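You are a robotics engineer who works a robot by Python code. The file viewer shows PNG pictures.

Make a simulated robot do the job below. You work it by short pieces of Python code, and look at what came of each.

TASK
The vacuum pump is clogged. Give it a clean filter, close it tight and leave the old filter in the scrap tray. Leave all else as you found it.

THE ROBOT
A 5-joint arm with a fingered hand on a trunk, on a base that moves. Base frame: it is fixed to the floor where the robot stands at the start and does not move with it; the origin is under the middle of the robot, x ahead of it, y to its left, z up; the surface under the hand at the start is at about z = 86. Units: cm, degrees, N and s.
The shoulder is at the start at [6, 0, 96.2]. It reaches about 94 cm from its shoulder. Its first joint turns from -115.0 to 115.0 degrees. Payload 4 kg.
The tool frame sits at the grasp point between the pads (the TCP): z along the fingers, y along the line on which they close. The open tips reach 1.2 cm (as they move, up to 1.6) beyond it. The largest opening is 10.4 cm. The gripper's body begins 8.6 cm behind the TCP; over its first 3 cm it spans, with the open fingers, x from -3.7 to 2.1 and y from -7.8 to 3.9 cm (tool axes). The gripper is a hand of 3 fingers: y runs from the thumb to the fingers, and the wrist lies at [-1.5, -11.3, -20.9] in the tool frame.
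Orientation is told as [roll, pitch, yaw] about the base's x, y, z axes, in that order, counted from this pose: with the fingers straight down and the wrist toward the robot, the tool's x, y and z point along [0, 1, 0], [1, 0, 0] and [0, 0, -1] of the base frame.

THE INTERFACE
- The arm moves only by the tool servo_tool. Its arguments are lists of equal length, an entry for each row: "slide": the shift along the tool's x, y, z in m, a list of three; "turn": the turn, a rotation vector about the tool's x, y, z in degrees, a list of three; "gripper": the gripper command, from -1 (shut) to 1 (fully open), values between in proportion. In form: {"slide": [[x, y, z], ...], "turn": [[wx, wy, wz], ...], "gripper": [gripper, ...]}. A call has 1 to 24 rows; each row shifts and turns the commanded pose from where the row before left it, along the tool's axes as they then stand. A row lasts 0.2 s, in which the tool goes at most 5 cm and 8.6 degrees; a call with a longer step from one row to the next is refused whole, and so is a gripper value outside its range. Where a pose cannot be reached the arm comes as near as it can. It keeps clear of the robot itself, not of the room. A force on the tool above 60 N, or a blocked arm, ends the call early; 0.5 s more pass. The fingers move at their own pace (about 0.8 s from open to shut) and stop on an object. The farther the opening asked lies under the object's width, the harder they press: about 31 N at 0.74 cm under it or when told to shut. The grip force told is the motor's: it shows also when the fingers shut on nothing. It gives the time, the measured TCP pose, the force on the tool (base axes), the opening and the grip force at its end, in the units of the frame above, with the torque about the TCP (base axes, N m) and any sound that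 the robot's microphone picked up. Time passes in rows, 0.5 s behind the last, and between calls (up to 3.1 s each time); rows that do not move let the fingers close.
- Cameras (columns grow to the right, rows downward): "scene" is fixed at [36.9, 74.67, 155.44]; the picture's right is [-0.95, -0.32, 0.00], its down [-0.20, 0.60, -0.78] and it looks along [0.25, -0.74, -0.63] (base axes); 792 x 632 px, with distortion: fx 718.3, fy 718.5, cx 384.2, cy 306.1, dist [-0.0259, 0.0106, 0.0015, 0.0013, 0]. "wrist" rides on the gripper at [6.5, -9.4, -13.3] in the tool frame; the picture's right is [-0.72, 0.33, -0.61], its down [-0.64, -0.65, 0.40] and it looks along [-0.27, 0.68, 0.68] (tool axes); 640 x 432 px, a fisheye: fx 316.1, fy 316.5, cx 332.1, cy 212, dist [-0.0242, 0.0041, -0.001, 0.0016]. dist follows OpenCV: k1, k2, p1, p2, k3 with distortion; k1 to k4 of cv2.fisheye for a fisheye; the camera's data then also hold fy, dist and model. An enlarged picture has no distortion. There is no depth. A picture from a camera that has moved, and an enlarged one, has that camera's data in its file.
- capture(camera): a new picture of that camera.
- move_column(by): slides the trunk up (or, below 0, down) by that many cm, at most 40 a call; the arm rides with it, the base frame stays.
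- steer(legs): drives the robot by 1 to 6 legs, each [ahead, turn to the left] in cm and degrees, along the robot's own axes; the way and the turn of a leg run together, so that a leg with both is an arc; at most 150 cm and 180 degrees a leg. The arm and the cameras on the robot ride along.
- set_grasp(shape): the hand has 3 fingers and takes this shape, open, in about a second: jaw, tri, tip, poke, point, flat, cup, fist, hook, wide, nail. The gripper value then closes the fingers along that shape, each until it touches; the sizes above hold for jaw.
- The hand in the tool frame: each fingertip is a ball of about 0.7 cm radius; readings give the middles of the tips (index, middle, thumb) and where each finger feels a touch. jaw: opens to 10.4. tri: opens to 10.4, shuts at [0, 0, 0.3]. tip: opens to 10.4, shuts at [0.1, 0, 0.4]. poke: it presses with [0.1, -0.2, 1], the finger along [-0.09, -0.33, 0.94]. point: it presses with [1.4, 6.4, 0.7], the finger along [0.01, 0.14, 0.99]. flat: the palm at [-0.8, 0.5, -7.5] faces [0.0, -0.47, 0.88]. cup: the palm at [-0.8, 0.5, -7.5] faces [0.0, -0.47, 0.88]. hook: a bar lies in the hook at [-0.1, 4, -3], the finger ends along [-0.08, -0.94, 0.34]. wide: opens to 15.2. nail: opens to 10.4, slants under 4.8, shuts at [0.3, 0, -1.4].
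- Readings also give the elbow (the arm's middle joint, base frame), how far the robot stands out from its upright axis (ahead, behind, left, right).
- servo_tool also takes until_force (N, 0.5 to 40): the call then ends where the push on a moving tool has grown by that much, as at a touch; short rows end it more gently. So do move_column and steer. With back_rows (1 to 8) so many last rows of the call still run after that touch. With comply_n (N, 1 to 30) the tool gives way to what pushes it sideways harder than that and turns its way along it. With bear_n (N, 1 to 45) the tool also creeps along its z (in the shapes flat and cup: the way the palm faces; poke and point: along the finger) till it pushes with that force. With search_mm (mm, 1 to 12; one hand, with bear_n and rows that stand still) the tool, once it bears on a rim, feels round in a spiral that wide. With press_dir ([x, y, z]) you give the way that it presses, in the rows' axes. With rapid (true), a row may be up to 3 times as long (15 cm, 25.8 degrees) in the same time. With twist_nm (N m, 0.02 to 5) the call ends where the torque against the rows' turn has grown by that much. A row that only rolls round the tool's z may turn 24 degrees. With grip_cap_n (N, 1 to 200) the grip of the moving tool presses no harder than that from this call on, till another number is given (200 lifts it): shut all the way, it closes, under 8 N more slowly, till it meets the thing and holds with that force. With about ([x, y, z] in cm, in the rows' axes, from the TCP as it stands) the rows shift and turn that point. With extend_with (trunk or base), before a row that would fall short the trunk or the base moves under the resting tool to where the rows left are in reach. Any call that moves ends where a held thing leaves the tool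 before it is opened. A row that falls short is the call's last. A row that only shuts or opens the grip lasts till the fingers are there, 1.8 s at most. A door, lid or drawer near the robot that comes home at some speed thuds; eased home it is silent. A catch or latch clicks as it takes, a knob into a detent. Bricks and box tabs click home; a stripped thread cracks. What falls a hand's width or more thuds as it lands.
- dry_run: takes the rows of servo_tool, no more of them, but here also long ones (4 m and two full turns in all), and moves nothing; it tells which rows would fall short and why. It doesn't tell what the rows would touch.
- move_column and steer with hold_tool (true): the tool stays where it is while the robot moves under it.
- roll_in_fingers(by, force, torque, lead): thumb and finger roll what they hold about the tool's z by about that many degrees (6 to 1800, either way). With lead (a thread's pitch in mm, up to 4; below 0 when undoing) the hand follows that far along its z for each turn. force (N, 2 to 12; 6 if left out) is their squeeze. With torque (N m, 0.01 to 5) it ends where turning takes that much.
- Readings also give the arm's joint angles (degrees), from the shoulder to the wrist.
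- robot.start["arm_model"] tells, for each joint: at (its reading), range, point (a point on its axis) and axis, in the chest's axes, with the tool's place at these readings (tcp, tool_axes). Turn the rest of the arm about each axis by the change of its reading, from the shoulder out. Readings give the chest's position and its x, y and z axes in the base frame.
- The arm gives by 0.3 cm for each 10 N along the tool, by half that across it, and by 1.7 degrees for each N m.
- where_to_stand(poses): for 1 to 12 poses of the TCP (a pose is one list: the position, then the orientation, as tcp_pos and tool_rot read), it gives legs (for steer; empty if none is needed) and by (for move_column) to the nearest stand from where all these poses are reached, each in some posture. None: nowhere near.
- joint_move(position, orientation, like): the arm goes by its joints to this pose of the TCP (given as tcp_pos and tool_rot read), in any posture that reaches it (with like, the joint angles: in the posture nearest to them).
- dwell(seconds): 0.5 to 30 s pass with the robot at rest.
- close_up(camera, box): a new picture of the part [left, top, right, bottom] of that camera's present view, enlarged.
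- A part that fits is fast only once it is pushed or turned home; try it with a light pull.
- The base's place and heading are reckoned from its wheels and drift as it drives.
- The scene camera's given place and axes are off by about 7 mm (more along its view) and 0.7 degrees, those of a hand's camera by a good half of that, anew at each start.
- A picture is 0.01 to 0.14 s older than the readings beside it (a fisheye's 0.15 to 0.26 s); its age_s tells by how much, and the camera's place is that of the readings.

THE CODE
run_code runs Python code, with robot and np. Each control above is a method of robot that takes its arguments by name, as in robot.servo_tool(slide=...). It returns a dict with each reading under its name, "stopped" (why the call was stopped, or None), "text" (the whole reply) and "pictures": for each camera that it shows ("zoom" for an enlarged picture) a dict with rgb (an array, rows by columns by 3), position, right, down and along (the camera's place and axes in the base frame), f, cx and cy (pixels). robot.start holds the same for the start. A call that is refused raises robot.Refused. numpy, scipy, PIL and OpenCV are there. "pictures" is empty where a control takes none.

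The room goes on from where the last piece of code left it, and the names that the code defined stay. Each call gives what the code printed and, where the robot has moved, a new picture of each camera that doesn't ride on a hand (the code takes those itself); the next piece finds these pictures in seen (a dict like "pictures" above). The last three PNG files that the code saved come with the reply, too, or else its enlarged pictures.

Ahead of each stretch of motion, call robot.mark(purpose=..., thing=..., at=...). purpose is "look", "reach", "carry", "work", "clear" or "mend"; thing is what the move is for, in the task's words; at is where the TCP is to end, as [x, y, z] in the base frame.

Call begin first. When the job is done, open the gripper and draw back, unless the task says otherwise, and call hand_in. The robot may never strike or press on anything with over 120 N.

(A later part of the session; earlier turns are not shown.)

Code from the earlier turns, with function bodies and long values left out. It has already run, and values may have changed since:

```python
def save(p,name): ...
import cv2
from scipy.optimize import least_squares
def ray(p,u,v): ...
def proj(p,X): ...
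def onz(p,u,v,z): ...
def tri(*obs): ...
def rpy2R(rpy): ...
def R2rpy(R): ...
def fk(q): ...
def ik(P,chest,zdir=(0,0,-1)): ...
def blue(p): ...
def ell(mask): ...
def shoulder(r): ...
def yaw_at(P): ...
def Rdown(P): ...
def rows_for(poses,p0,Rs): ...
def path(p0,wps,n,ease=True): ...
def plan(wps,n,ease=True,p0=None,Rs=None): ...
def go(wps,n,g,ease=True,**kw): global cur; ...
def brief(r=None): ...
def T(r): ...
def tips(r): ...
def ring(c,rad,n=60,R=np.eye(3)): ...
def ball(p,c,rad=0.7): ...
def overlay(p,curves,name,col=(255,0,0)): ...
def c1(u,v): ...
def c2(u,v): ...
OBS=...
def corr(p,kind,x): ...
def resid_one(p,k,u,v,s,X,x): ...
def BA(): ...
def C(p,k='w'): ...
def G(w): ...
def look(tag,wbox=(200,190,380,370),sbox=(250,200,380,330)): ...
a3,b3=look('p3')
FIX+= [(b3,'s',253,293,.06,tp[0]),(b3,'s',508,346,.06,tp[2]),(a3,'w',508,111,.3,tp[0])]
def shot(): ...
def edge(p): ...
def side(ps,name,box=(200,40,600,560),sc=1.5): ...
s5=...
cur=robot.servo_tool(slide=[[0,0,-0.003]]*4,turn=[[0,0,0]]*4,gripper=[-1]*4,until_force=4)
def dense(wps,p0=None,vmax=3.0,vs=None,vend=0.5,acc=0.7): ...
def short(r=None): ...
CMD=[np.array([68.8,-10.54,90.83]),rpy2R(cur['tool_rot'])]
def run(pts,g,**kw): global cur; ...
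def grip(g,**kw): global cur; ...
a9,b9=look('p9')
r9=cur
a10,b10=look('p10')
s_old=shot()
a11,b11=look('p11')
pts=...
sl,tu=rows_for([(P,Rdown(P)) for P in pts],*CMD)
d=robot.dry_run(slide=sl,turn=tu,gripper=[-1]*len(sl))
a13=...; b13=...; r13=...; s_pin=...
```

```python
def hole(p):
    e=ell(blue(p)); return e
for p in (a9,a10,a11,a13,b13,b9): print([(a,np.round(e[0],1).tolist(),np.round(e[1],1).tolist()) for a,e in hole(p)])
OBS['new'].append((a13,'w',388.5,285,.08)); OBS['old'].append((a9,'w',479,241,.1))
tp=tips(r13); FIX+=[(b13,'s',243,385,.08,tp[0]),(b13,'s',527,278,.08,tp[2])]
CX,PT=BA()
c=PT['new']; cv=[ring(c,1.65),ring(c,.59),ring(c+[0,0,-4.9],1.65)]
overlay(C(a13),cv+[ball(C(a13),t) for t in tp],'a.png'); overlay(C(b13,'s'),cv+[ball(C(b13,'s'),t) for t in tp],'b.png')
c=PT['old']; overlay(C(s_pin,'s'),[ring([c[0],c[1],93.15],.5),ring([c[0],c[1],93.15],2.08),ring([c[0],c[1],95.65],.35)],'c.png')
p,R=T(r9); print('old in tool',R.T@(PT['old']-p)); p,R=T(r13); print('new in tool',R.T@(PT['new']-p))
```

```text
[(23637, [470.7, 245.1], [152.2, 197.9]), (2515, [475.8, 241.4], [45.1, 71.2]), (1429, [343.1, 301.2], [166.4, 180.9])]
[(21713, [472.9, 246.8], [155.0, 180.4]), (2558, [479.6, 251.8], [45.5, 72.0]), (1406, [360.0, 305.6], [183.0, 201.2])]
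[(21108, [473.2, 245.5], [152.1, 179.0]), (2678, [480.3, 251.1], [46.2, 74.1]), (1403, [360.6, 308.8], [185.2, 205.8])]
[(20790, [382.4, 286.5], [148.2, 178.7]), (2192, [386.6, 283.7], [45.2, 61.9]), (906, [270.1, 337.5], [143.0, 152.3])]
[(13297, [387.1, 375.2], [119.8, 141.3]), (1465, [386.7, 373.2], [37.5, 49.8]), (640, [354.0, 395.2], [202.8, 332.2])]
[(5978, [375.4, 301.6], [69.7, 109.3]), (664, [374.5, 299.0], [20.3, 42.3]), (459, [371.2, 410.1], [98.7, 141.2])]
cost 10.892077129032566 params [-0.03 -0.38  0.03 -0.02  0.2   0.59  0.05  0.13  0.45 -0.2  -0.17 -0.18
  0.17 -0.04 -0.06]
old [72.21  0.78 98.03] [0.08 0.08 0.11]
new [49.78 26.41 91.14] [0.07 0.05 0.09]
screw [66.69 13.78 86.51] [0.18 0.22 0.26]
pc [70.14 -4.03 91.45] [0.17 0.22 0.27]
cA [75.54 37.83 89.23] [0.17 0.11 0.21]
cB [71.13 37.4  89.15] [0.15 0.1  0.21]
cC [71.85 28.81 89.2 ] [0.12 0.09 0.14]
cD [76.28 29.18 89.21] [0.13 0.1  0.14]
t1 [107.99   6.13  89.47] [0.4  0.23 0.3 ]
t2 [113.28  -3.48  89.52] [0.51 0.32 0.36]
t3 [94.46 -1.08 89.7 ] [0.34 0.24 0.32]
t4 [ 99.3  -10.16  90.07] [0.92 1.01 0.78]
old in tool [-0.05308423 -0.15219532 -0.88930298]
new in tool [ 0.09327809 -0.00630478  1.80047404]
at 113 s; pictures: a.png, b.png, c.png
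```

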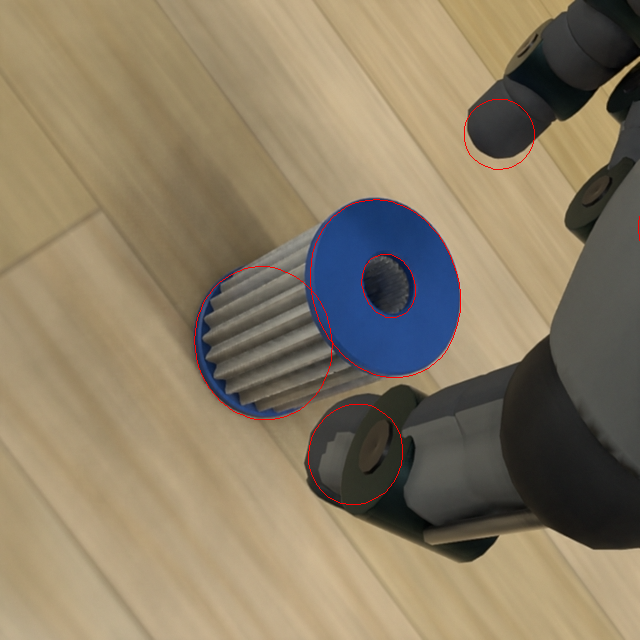

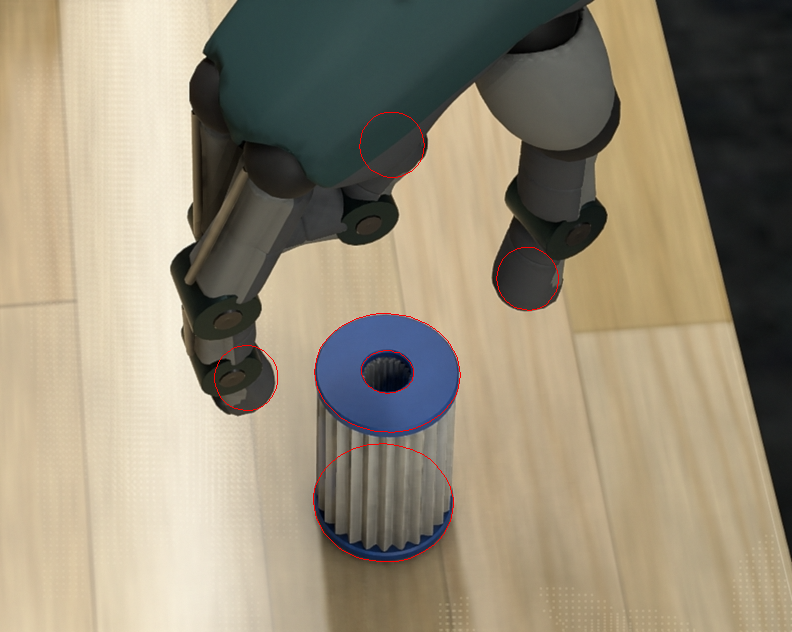

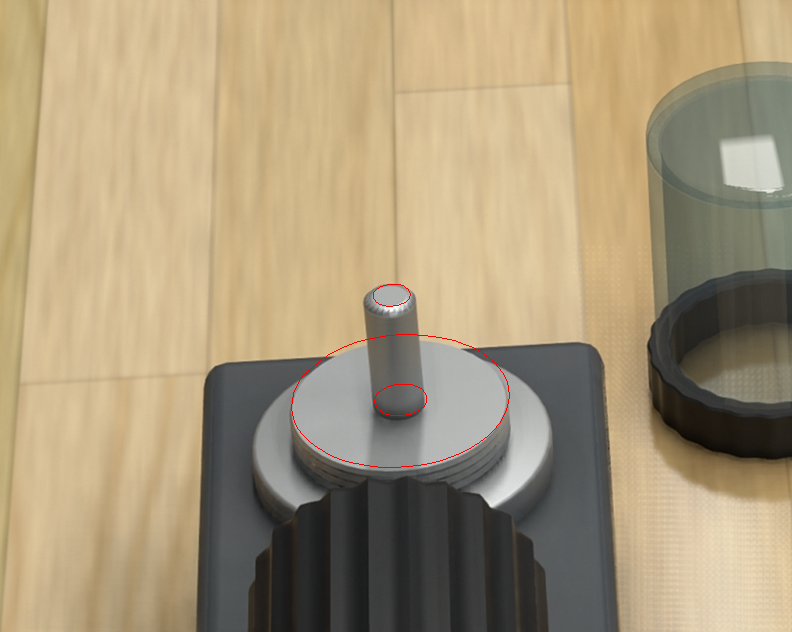

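```python
robot.mark(purpose='reach',thing='clean filter',at=[49.97,26.56,90.25])
pts=dense([(49.99,26.55,90.25)],p0=CMD[0],vmax=1.2)
run(pts,np.linspace(G(5.3),G(4.4),len(pts))); short()
grip(-1,grip_cap_n=14); short(); r14=cur
a14,b14=look('p14',sbox=(350,410,480,540))
print([(a,np.round(e[0],1).tolist(),np.round(e[1],1).tolist()) for a,e in hole(a14)])
```

```text
{'time': 114.5, 'tcp_pos': [49.96, 26.59, 90.14], 'tool_rot': [0.2, 0.0, 41.0], 'force': [-0.1, -0.2, -0.3], 'wrist_torque': [-0.01, -0.01, 0.01], 'opening': 4.39, 'grasp_force': 0.0, 'fingertips': [[0.0, 2.9, 0.33], [-0.87, -0.31, -4.68], [0.02, -3.06, 0.3]]}
{'time': 116.0, 'tcp_pos': [49.95, 26.58, 90.14], 'tool_rot': [0.2, 0.0, 41.0], 'force': [0.4, 0.3, 0.0], 'mean force': [0.25, -0.02, -0.01], 'wrist_torque': [0.02, 0.01, 0.01], 'opening': 2.45, 'grasp_force': 13.5, 'fingertips': [[0.1, 1.9, 0.39], [-0.89, -0.36, -5.21], [0.01, -2.08, 0.31]], 'touch': [[0.05, 1.56, 0.48], None, [0.0, -1.55, 0.31]]}
[(21441, [476.1, 240.6], [151.6, 181.8]), (2574, [482.9, 242.1], [46.3, 71.9]), (983, [338.4, 314.3], [146.1, 166.7])]
at 116 s; pictures: scene, p14_w.png, p14_s.png
```

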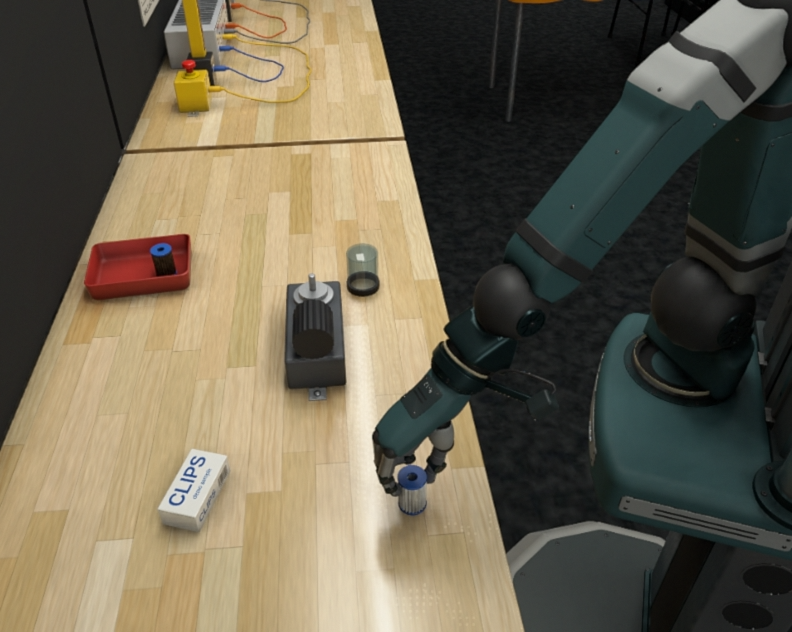

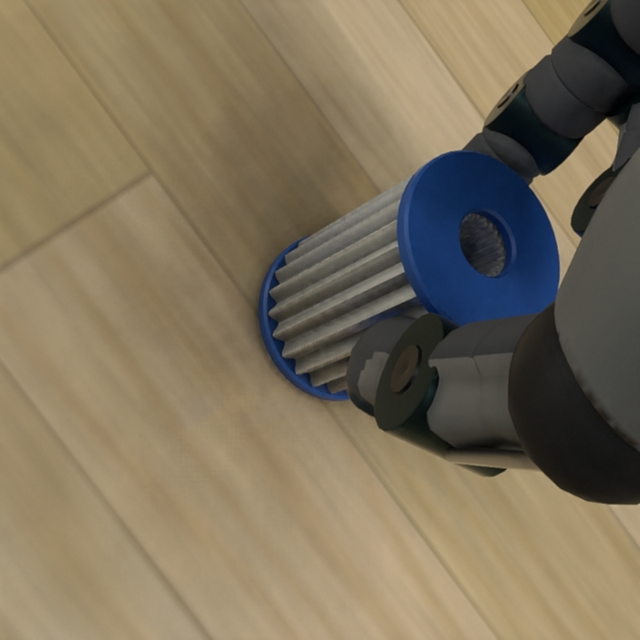

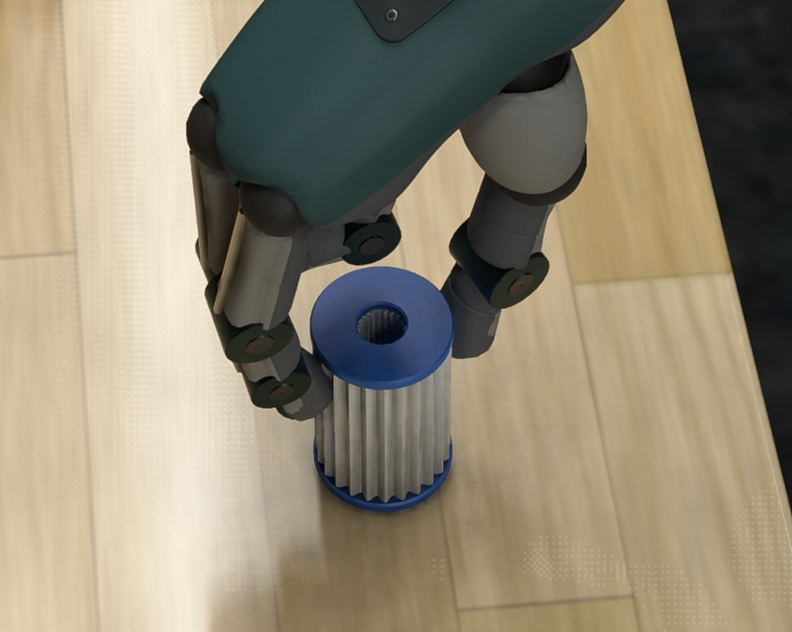

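```python
pts=dense([(50.05,26.5,92.0),(52.5,23.8,96.5),(61,13.5,102.3),(68,5.3,103.0),(71.8,1.3,101.9),(72.28,0.82,100.3)],p0=CMD[0],vmax=3.6,vs=0.7,acc=0.7)
print(len(pts),pts.round(2))
sl,tu=rows_for([(P,Rdown(P)) for P in pts],*CMD)
d=robot.dry_run(slide=sl,turn=tu,gripper=[-1]*len(sl)); print(d['text'])
if 'every row is in reach' in d['text']:
    robot.mark(purpose='carry',thing='clean filter, onto the pin of the pump',at=[72.28,0.82,100.3])
    run(pts,-1); short(); r15=cur
    a15,b15=look('p15')
```

```text
17 [[ 50.    26.54  90.97]
 [ 50.06  26.49  92.12]
 [ 50.51  26.01  93.67]
 [ 51.69  24.71  95.53]
 [ 53.21  22.98  97.28]
 [ 55.15  20.65  99.14]
 [ 57.27  18.04 100.73]
 [ 59.48  15.34 101.87]
 [ 61.69  12.68 102.42]
 [ 63.96   9.97 102.74]
 [ 66.29   7.23 102.95]
 [ 68.35   4.92 102.99]
 [ 70.26   2.88 102.66]
 [ 71.51   1.59 102.13]
 [ 72.02   1.08 101.46]
 [ 72.18   0.92 100.83]
 [ 72.28   0.82 100.3 ]]
every row is in reach
fingertips at the last pose, as now bent (base frame): [[74.2, 0.9, 99.9], [71.9, 0.0, 105.5], [70.2, 0.9, 100.0]]
{'time': 119.8, 'tcp_pos': [72.46, 0.89, 100.24], 'tool_rot': [-0.1, 0.1, -0.7], 'force': [0.1, 0.5, 0.4], 'wrist_torque': [0.02, 0.02, -0.02], 'opening': 2.5, 'grasp_force': 14.2, 'fingertips': [[0.1, 1.9, 0.39], [-0.87, -0.22, -5.92], [0.15, -2.15, 0.31]], 'touch': [[0.07, 1.52, 0.36], None, [0.12, -1.66, 0.28]]}
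at 120 s; pictures: scene, p15_w.png, p15_s.png
```

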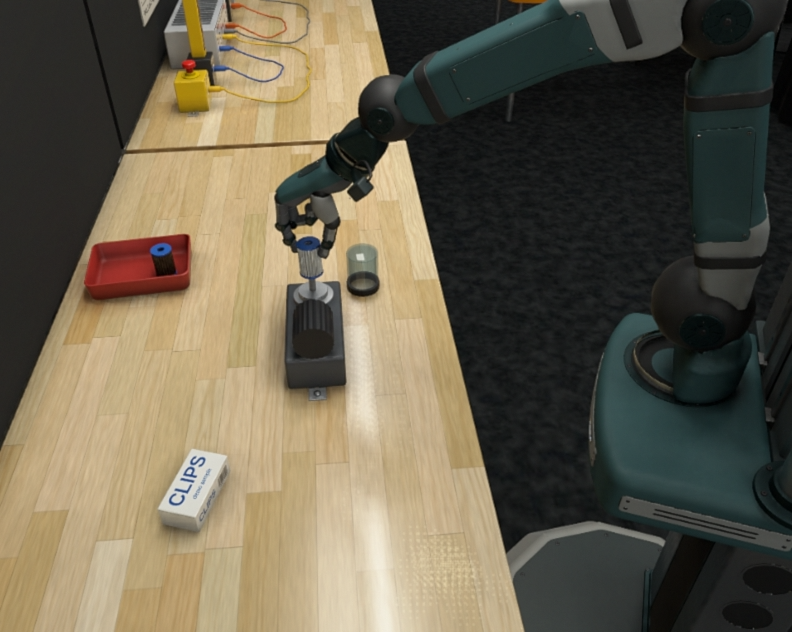

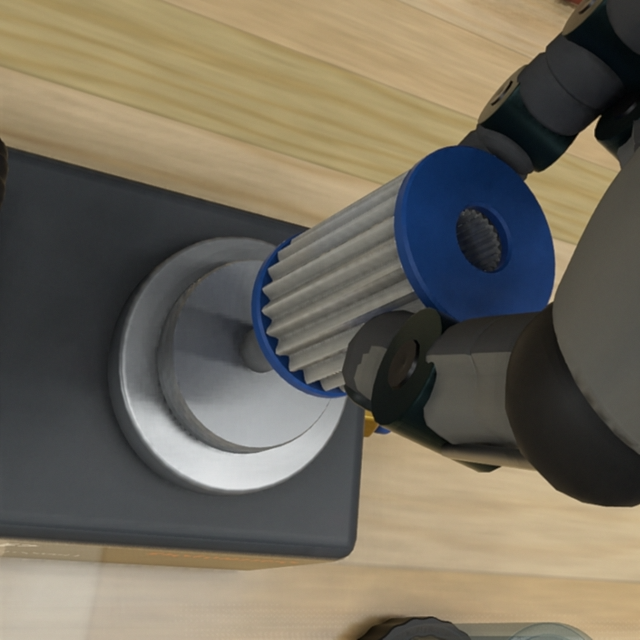

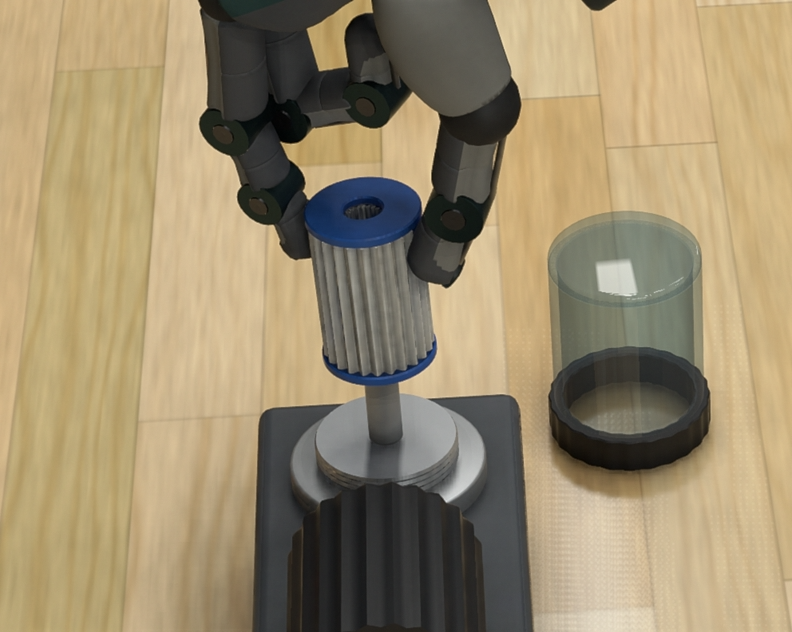

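```python
from scipy.spatial import ConvexHull
def fitfilter(views,c0):
    # silhouette of two rings (bottom and top rims) against the hull of the blue pixels
    data=[]
    for p,box in views:
        m=blue(p); mm=np.zeros_like(m); l,t,r,b=box; mm[t:b,l:r]=m[t:b,l:r]
        mm=cv2.morphologyEx(mm,cv2.MORPH_OPEN,np.ones((2,2),np.uint8))
        v,u=np.nonzero(mm); data.append((p,np.c_[u,v].astype(float)))
    angs=[np.radians(np.r_[np.arange(-150,-30,8),np.arange(110,215,8)]),np.radians(np.arange(0,360,10))]
    def f(x):
        b=x[:3]; ax=np.array([x[3],x[4],1.]); ax/=np.linalg.norm(ax)
        e1=np.cross([0,1,0],ax); e1/=np.linalg.norm(e1); R=np.c_[e1,np.cross(ax,e1),ax]
        P=np.r_[ring(b,1.63,90,R),ring(b+ax*4.9,1.63,90,R)]; out=[]
        for (p,uv),an in zip(data,angs):
            D=np.c_[np.cos(an),np.sin(an)].T
            out.append((proj(p,P)@D).max(0)-(uv@D).max(0))
        return np.concatenate(out)
    s=least_squares(f,np.r_[c0,0,0],loss='soft_l1'); return s.x.round(3),np.abs(s.fun).mean().round(2)
wb=(240,130,570,420); sb=(290,160,460,480)
print('old seated',fitfilter([(C(a9),wb),(C(b9,'s'),sb)],[72.2,.8,93.1]))
print('old lifted',fitfilter([(C(a11),wb),(C(b11,'s'),sb)],[72.2,.8,96.2]))
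print('new',fitfilter([(C(a15),wb),(C(b15,'s'),sb)],[72.2,.8,96.2]))
print('pin base',tri((C(s_pin,'s'),399,403),(C(a15),263,349)), onz(C(a15),263,349,93.1), onz(C(s_pin,'s'),399,403,93.1))
overlay(C(a15),[ring([72.22,.78,93.1],.5),ring([72.22,.78,93.1],2.08)],'a.png')
```

```text
old seated (array([7.2142e+01, 7.5600e-01, 9.3127e+01, 7.0000e-03, 1.3000e-02]), np.float64(1.8))
old lifted (array([7.2181e+01, 7.7000e-01, 9.6130e+01, 1.8000e-02, 4.0000e-03]), np.float64(1.42))
new (array([7.2204e+01, 9.1200e-01, 9.6252e+01, 1.3000e-02, 3.0000e-02]), np.float64(2.2))
pin base (array([72.28,  0.71, 93.01]), [0.0, 0.0]) [72.23677788  0.73935101 93.1       ] [72.23136378  0.81699027 93.1       ]
at 120 s; pictures: a.png
```

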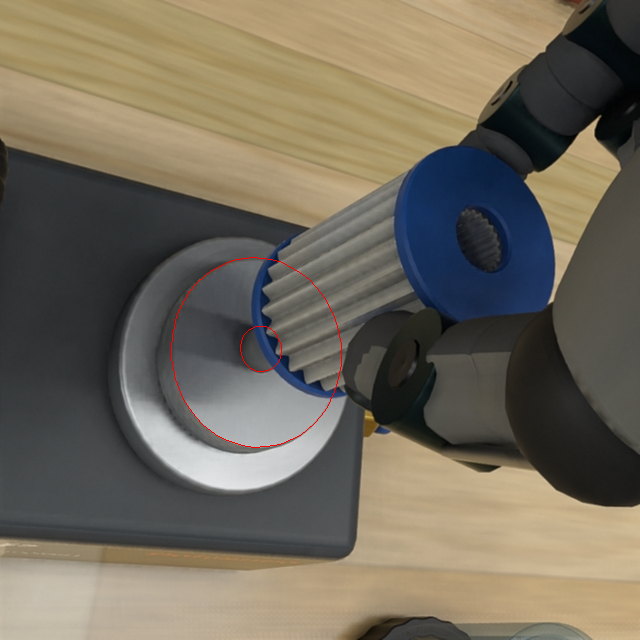

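```python
robot.mark(purpose='carry',thing='clean filter, onto the pin of the pump',at=[72.35,0.7,97.05])
pts=[(72.33,0.72,100.1),(72.34,0.70,99.85)]+[(72.34,0.70,z) for z in (99.6,99.35,99.05,98.7,98.3,97.9,97.6,97.35,97.15,96.95,96.75,96.6)]
run(pts,-1,until_force=4); short(); r16=cur
a16,b16=look('p16')
print('new',fitfilter([(C(a16),wb),(C(b16,'s'),sb)],[72.2,.8,93.2]))
```

```text
{'time': 123.1, 'tcp_pos': [72.4, 0.71, 96.95], 'tool_rot': [-0.3, -0.2, -0.7], 'force': [0.6, -1.5, 1.3], 'wrist_torque': [0.01, -0.04, -0.02], 'opening': 2.53, 'grasp_force': 14.7, 'fingertips': [[0.14, 1.86, 0.36], [-0.87, -0.22, -5.92], [0.15, -2.15, 0.31]], 'touch': [[0.09, 1.38, 0.4], None, [0.1, -1.62, 0.3]], 'stopped': "stopped in row 14: the force on the tool changed by as much as was asked; the commanded pose now lies on the row's line, as far along as the tool got"}
new (array([7.2275e+01, 6.9400e-01, 9.3070e+01, 1.3000e-02, 3.0000e-02]), np.float64(2.32))
at 123 s; pictures: scene, p16_w.png, p16_s.png
```

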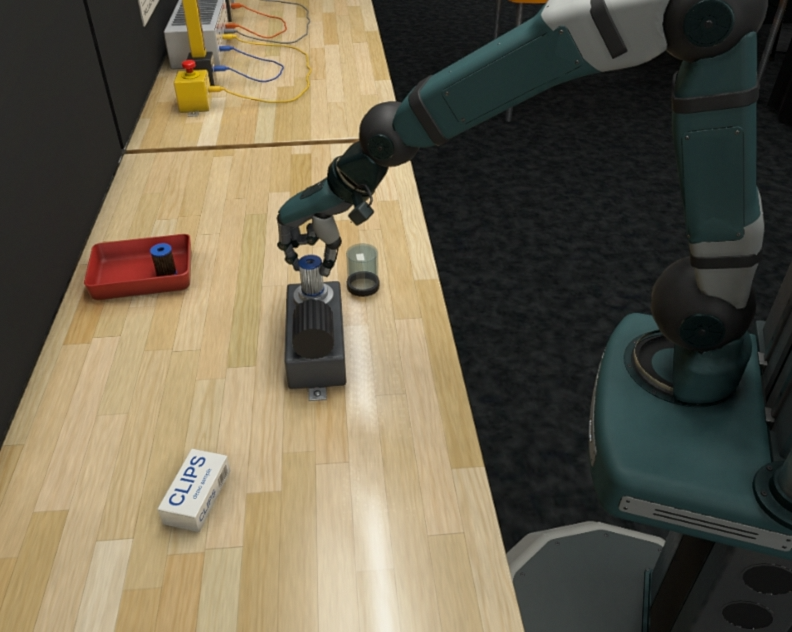

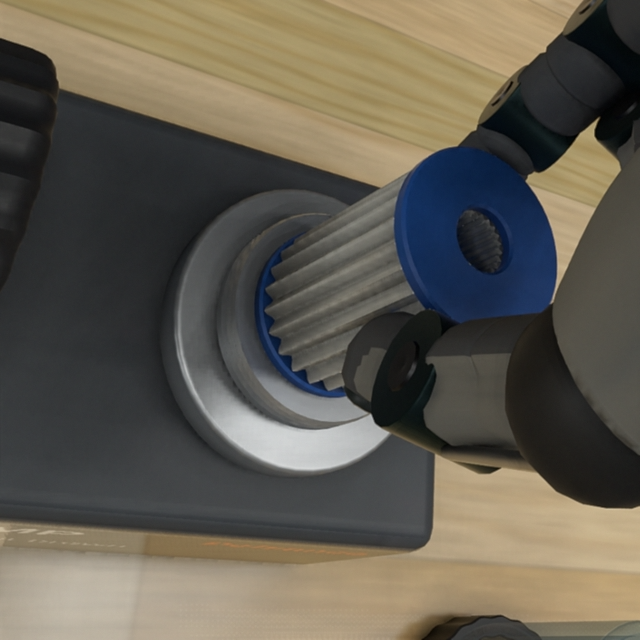

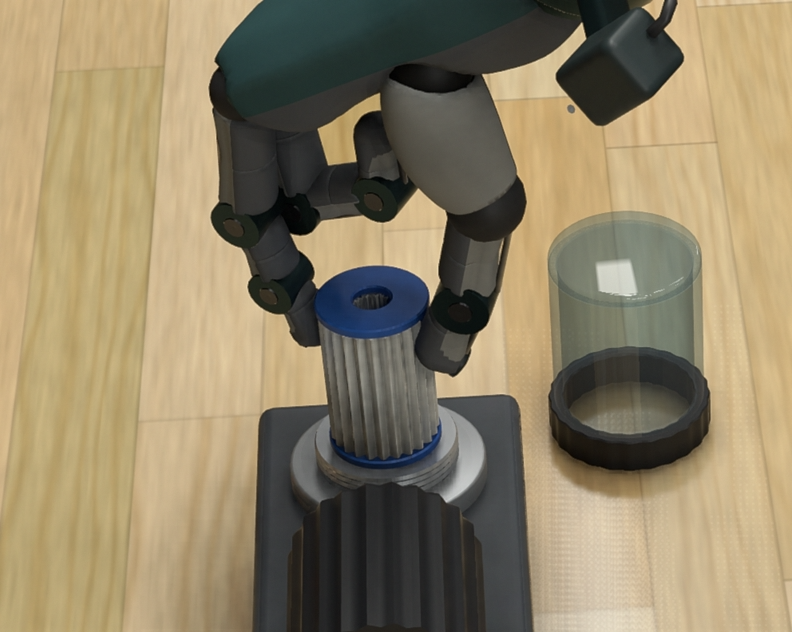

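```python
robot.mark(purpose='clear',thing='clean filter on its seat',at=[72.34,0.7,96.95])
grip(G(6.3)); short()
robot.mark(purpose='reach',thing='filter bowl',at=[68.83,-10.54,90.9])
pts=dense([(72.2,-2.6,97.3),(70.6,-7.0,96.9),(68.9,-10.3,94.9),(68.8,-10.54,93.0),(68.8,-10.54,90.92)],p0=CMD[0],vmax=2.6)
run(pts,G(6.3)); short(); r17=cur
a17,b17=look('p17',sbox=(280,200,410,330))
s_new=shot(); side([s_old,s_new],'a.png')
```

```text
{'time': 124.5, 'tcp_pos': [72.4, 0.72, 96.91], 'tool_rot': [-0.3, -0.2, -0.7], 'force': [-0.2, -0.4, 0.0], 'mean force': [-0.13, 0.02, 0.6], 'wrist_torque': [0.0, 0.02, 0.01], 'opening': 6.48, 'grasp_force': 0.0, 'fingertips': [[0.03, 3.9, 0.37], [-0.95, -0.39, -4.8], [0.12, -3.99, 0.31]]}
{'time': 126.7, 'tcp_pos': [68.9, -10.37, 90.92], 'tool_rot': [0.1, -0.1, -14.7], 'force': [-0.4, -0.5, -0.5], 'wrist_torque': [0.03, 0.0, 0.01], 'opening': 6.55, 'grasp_force': 0.0, 'fingertips': [[0.03, 3.9, 0.37], [-0.95, -0.39, -4.8], [0.12, -3.99, 0.31]]}
at 127 s; pictures: scene, p17_w.png, p17_s.png, a.png
```

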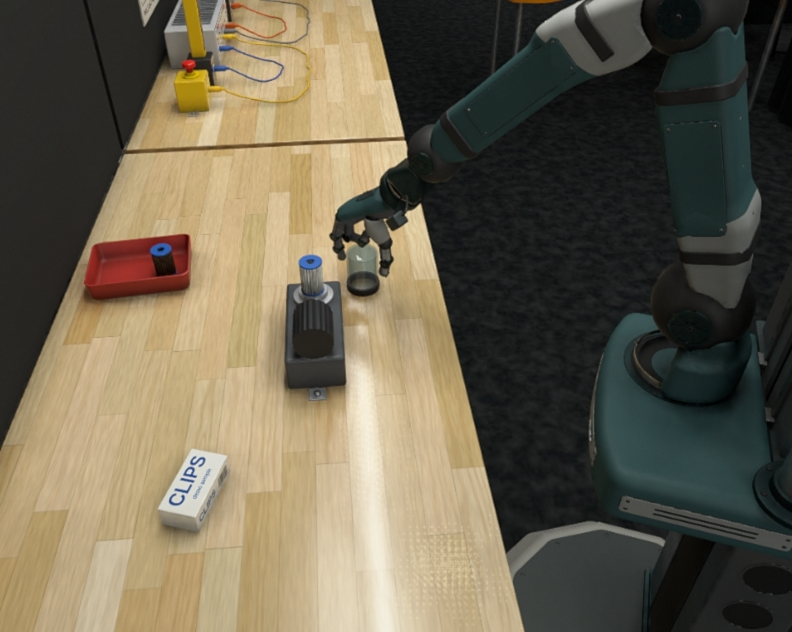

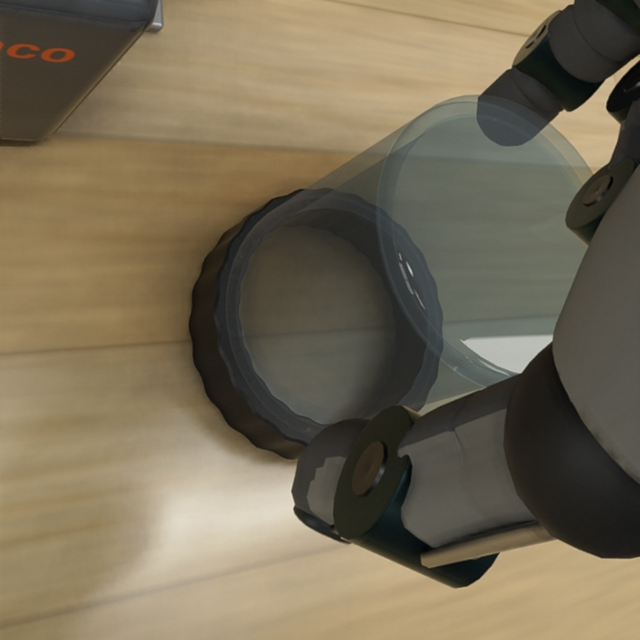

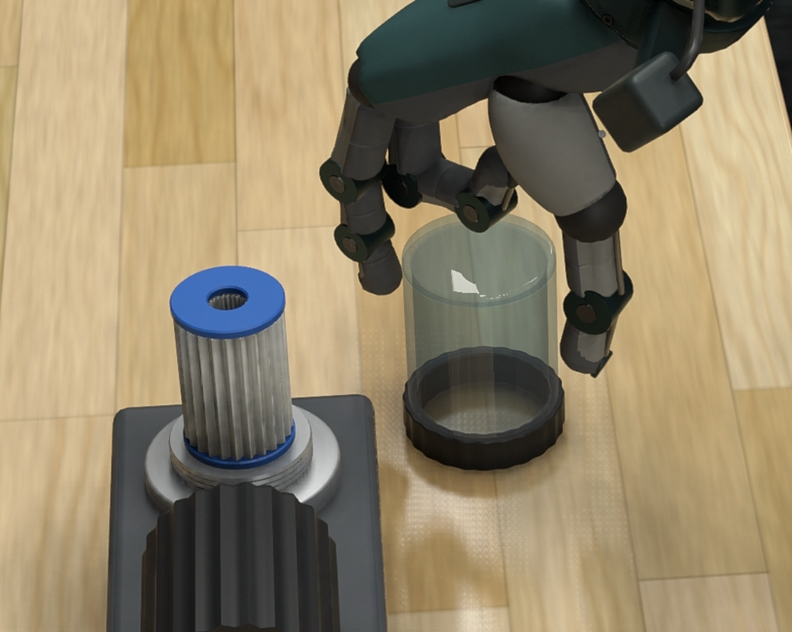

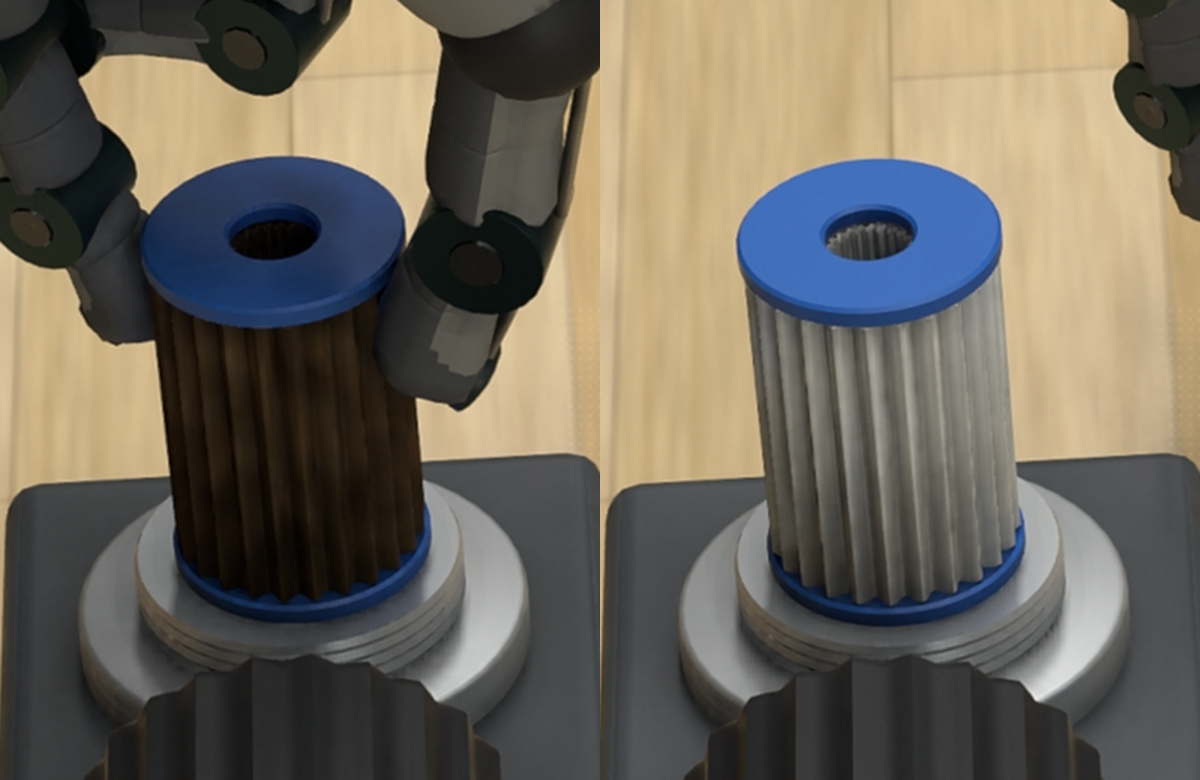

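```python
robot.mark(purpose='reach',thing='filter bowl',at=[68.83,-10.55,90.88])
run([(68.77,-10.64,90.9),(68.75,-10.70,90.88)],[G(5.8),G(5.3)]); short()
grip(-1,grip_cap_n=12); short(); r18=cur
a18,b18=look('p18',sbox=(280,200,410,330))
off=np.array(cur['tcp_pos'])-CMD[0]; print('offset',off)
pts=dense([(68.75,-10.7,93.0),(68.9,-10.4,98.0),(70.1,-6.5,103.6),(71.8,-0.9,105.1),(72.25,0.66,104.6),(72.27,0.68,103.8)],p0=CMD[0],vmax=2.6)
print(pts.round(2))
robot.mark(purpose='carry',thing='filter bowl, over the clean filter',at=[72.35,0.76,103.8])
run(pts,-1); short(); r19=cur
a19,b19=look('p19',sbox=(245,180,385,320))
```

```text
{'time': 127.6, 'tcp_pos': [68.86, -10.64, 90.78], 'tool_rot': [0.0, -0.1, -14.7], 'force': [0.4, 0.3, 0.0], 'wrist_torque': [0.06, -0.02, -0.02], 'opening': 5.07, 'grasp_force': 0.0, 'fingertips': [[-0.1, 3.08, 0.41], [-0.85, -0.45, -4.68], [0.04, -3.33, 0.3]]}
{'time': 128.5, 'tcp_pos': [68.85, -10.63, 90.76], 'tool_rot': [0.0, -0.1, -14.7], 'force': [0.7, -0.4, -0.3], 'mean force': [0.24, -0.11, 0.03], 'wrist_torque': [0.01, 0.01, 0.03], 'opening': 4.28, 'grasp_force': 12.7, 'fingertips': [[0.04, 2.76, 0.42], [-0.91, -0.39, -5.23], [0.01, -3.04, 0.27]], 'touch': [[0.03, 2.42, 0.4], None, [-0.04, -2.46, 0.26]]}
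offset [ 0.1   0.07 -0.12]
[[ 68.75 -10.7   91.47]
 [ 68.75 -10.7   92.54]
 [ 68.76 -10.68  94.18]
 [ 68.83 -10.55  96.43]
 [ 68.97 -10.22  98.84]
 [ 69.35  -8.98 101.24]
 [ 69.9   -7.17 103.16]
 [ 70.5   -5.19 104.19]
 [ 71.25  -2.74 104.9 ]
 [ 71.81  -0.85 105.1 ]
 [ 72.22   0.56 104.74]
 [ 72.26   0.67 104.34]
 [ 72.27   0.68 103.8 ]]
{'time': 131.4, 'tcp_pos': [72.31, 0.67, 103.77], 'tool_rot': [-0.1, 0.2, -0.9], 'force': [-0.3, -0.4, -1.2], 'wrist_torque': [-0.02, -0.02, 0.03], 'opening': 4.27, 'grasp_force': 11.6, 'fingertips': [[0.04, 2.76, 0.42], [-0.83, -0.27, -5.83], [0.01, -3.04, 0.27]], 'touch': [[0.09, 2.39, 0.4], None, [0.06, -2.43, 0.34]]}
at 131 s; pictures: scene, p18_s.png, p19_w.png, p19_s.png
```

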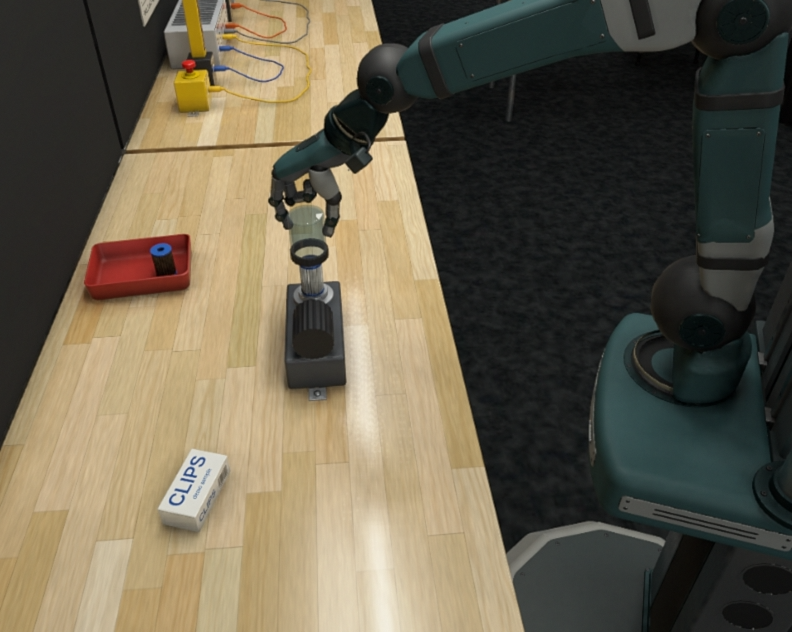

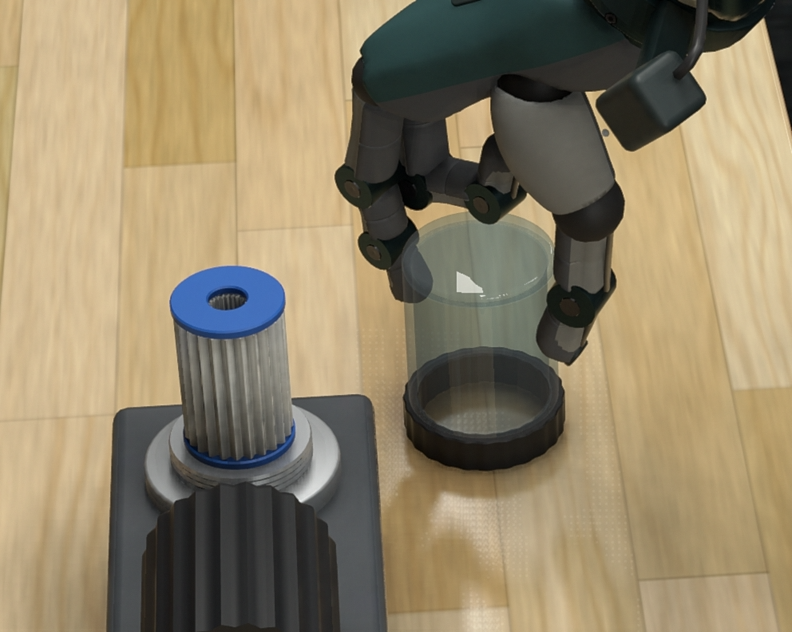

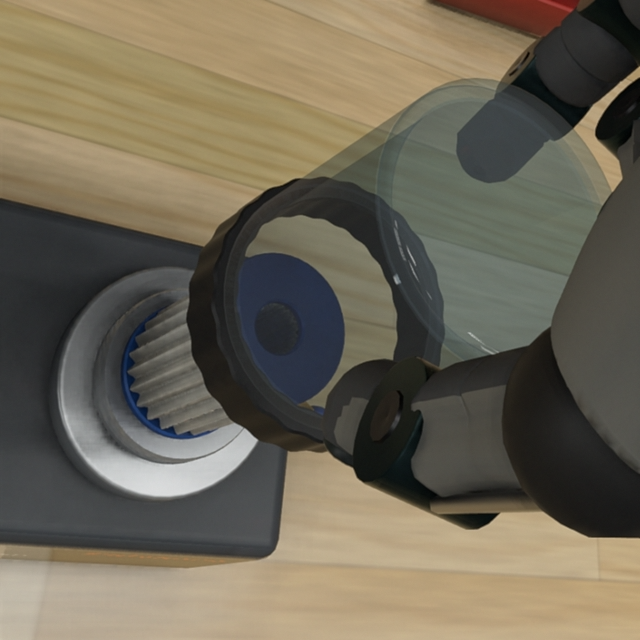

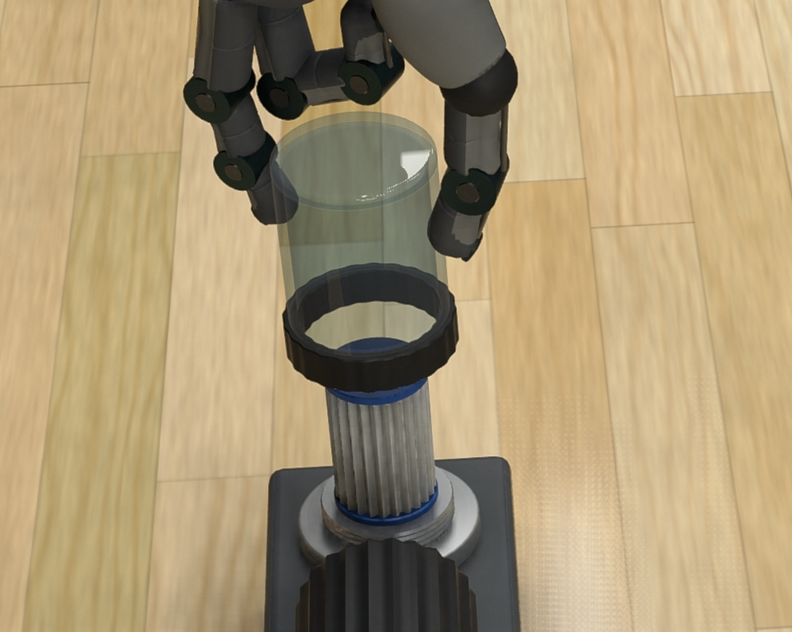

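```python
def bowlcurves(c,ax=(0,0)):
    ax=np.array([ax[0],ax[1],1.]); c=np.array(c,float)
    return [ring(c,2.68),ring(c+ax*1.25,2.68),ring(c+ax*6.8,2.43),ring(c,2.17)]
p,R=T(r19)
cb=p+R@np.array([0.2,-0.08,4.7]); print(cb)
overlay(C(a19),bowlcurves(cb)+[ring([72.21,.77,93.1],2.1)],'a.png'); overlay(C(b19,'s'),bowlcurves(cb)+[ring([72.21,.77,93.1],2.1)],'b.png')
overlay(C(a3),bowlcurves([72.21,.77,92.13]),'c.png')
```

```text
[72.21661774  0.86328728 99.06996598]
at 131 s; pictures: a.png, b.png, c.png
```

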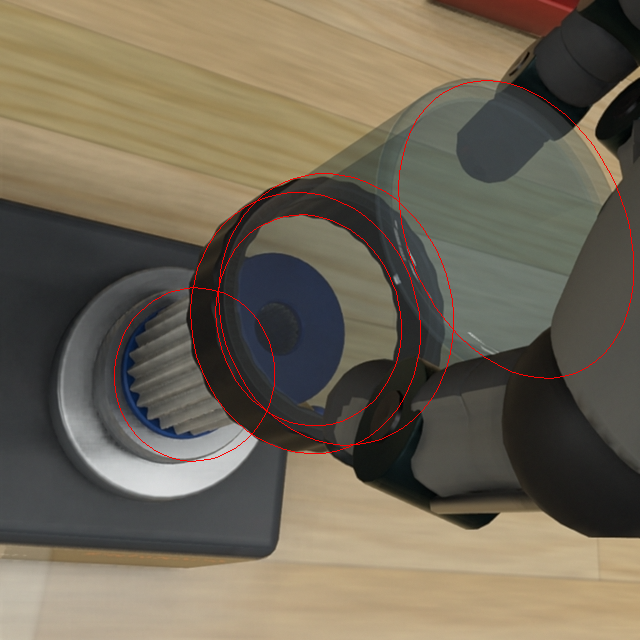

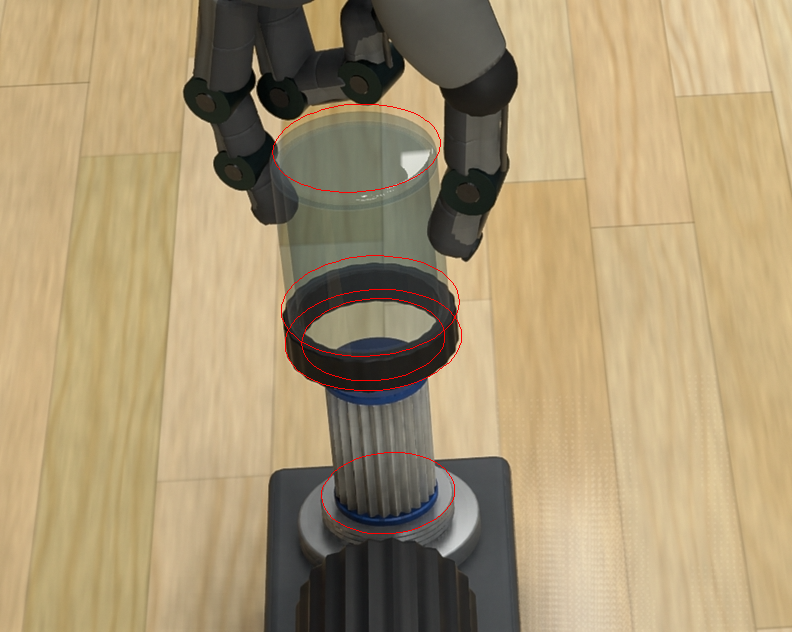

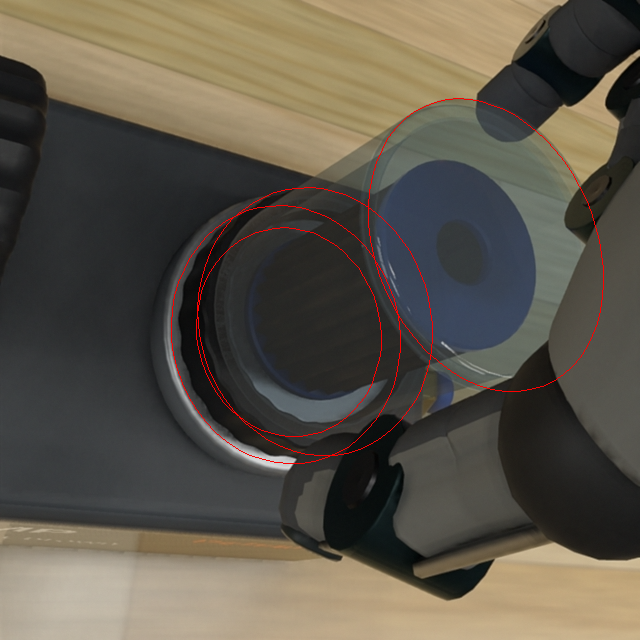

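```python
robot.mark(purpose='carry',thing='filter bowl, onto the thread',at=[72.36,0.62,97.5])
pts=[(72.28,0.63,z) for z in (103.4,102.9,102.4,101.9,101.4,100.9,100.4,99.9,99.4,98.95,98.6,98.3,98.1,97.9,97.7,97.55,97.4,97.25,97.1)]
run(pts,-1,until_force=3); short(); r20=cur
a20,b20=look('p20'); s6=shot(); print(edge(s5),edge(s6)); side([s5,s6],'a.png')
```

```text
{'time': 135.3, 'tcp_pos': [72.44, 0.63, 97.67], 'tool_rot': [-0.1, 0.2, -1.0], 'force': [0.1, -2.1, 0.4], 'wrist_torque': [0.0, -0.02, 0.04], 'opening': 4.16, 'grasp_force': 12.2, 'fingertips': [[0.04, 2.76, 0.42], [-0.83, -0.27, -5.83], [0.01, -3.04, 0.27]], 'touch': [[0.12, 2.48, 0.38], None, [0.05, -2.52, 0.36]], 'stopped': "stopped in row 17: the force on the tool changed by as much as was asked; the commanded pose now lies on the row's line, as far along as the tool got"}
[71.66, 66.99, 60.41] [55.81, 52.04, 60.29]
at 135 s; pictures: scene, p20_w.png, p20_s.png, a.png
```

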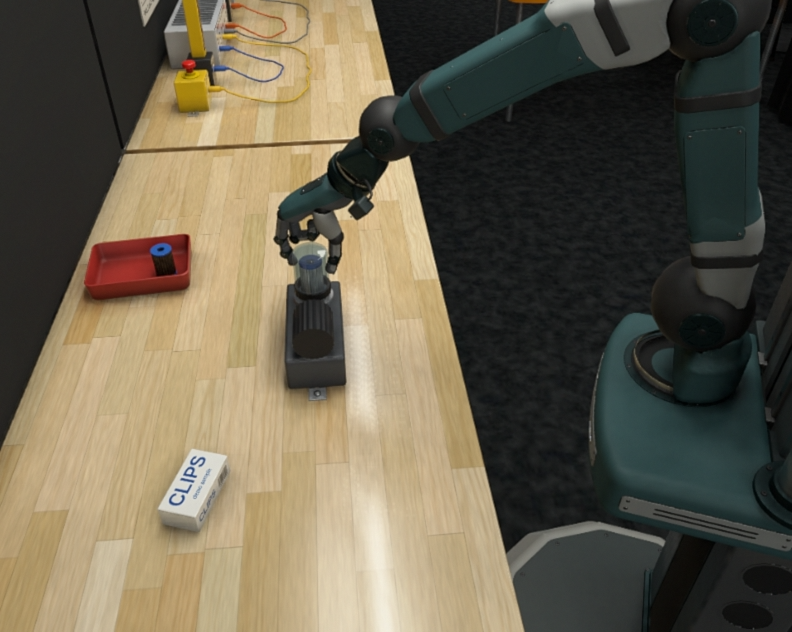

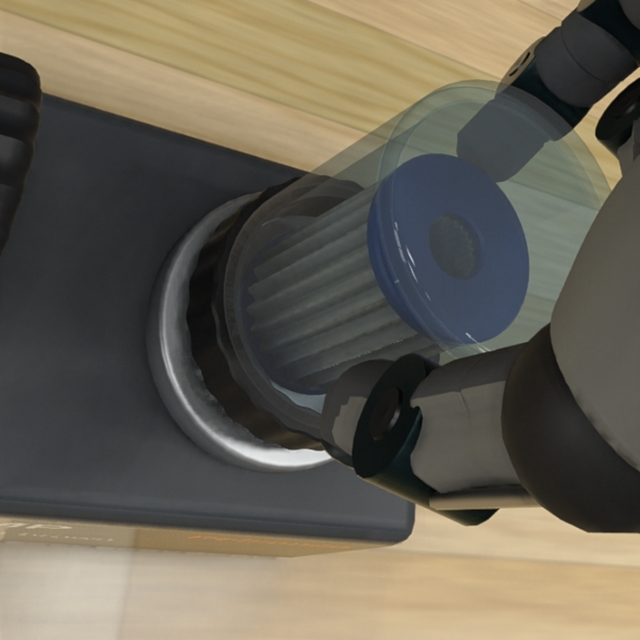

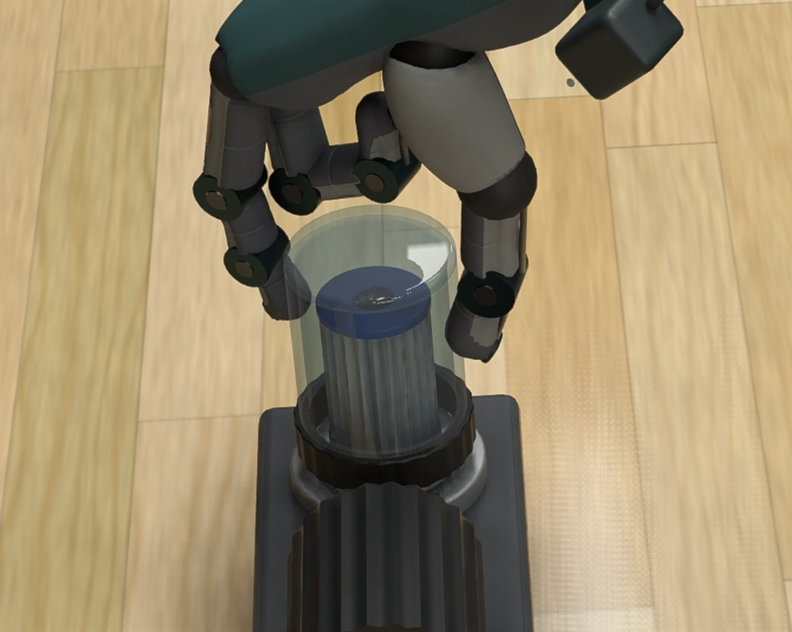

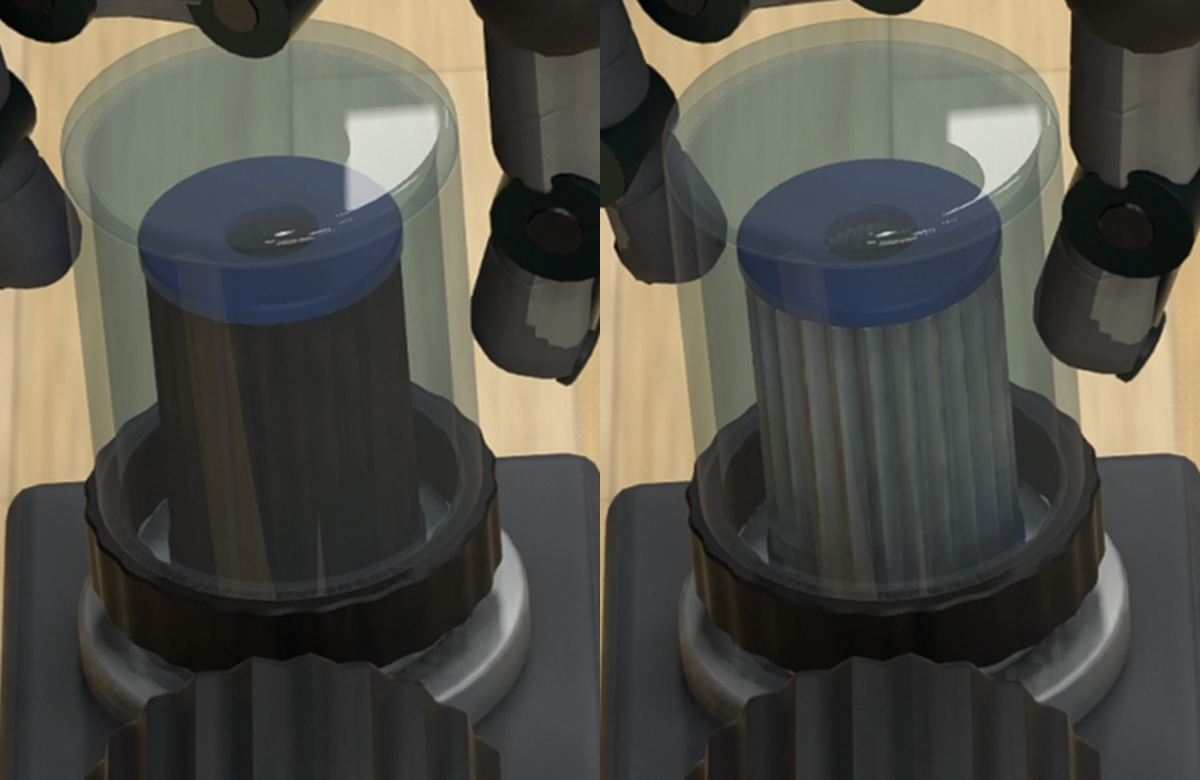

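```python
robot.mark(purpose='work',thing='screw the filter bowl on',at=[72.44,0.63,97.67])
cur=robot.roll_in_fingers(by=270,force=8,torque=0.2); brief()
s7=shot(); print(edge(s6),edge(s7)); side([s6,s7],'a.png')
```

```text
time: 153.8
tcp_pos: [72.29, 0.67, 97.79]
tool_rot: [-0.1, 0.2, -1.0]
force: [-0.4, -0.5, 0.2]
wrist_torque: [0.02, -0.01, 0.01]
opening: 3.95
grasp_force: 0.0
shape: tip
fingertips: [[1.05, 2.95, 0.45], [-0.74, -0.27, -5.08], [-1.1, -3.1, 0.43]]
joint angles: [1.2, 6.5, 0.0, 117.6, 0.0, 19.1, 0.0]
elbow: [29.37, -0.21, 135.34]
trunk travel left (down, up): [-53.5, 45.5]
robot x, y, heading: [16.08, 0.23, 0.4]
stands out: [61.7, 28.6, 32.6, 32.6]
chest position: [15.99, -0.04, 102.23]
chest axes: [[1.0, 0.0045, 0.0], [-0.0045, 1.0, -0.0001], [0.0, 0.0001, 1.0]]
fingers rolled: 270.0
strokes: 9
[55.81, 52.04, 60.29] [41.32, 60.97, 69.11]
at 154 s; pictures: scene, a.png
```

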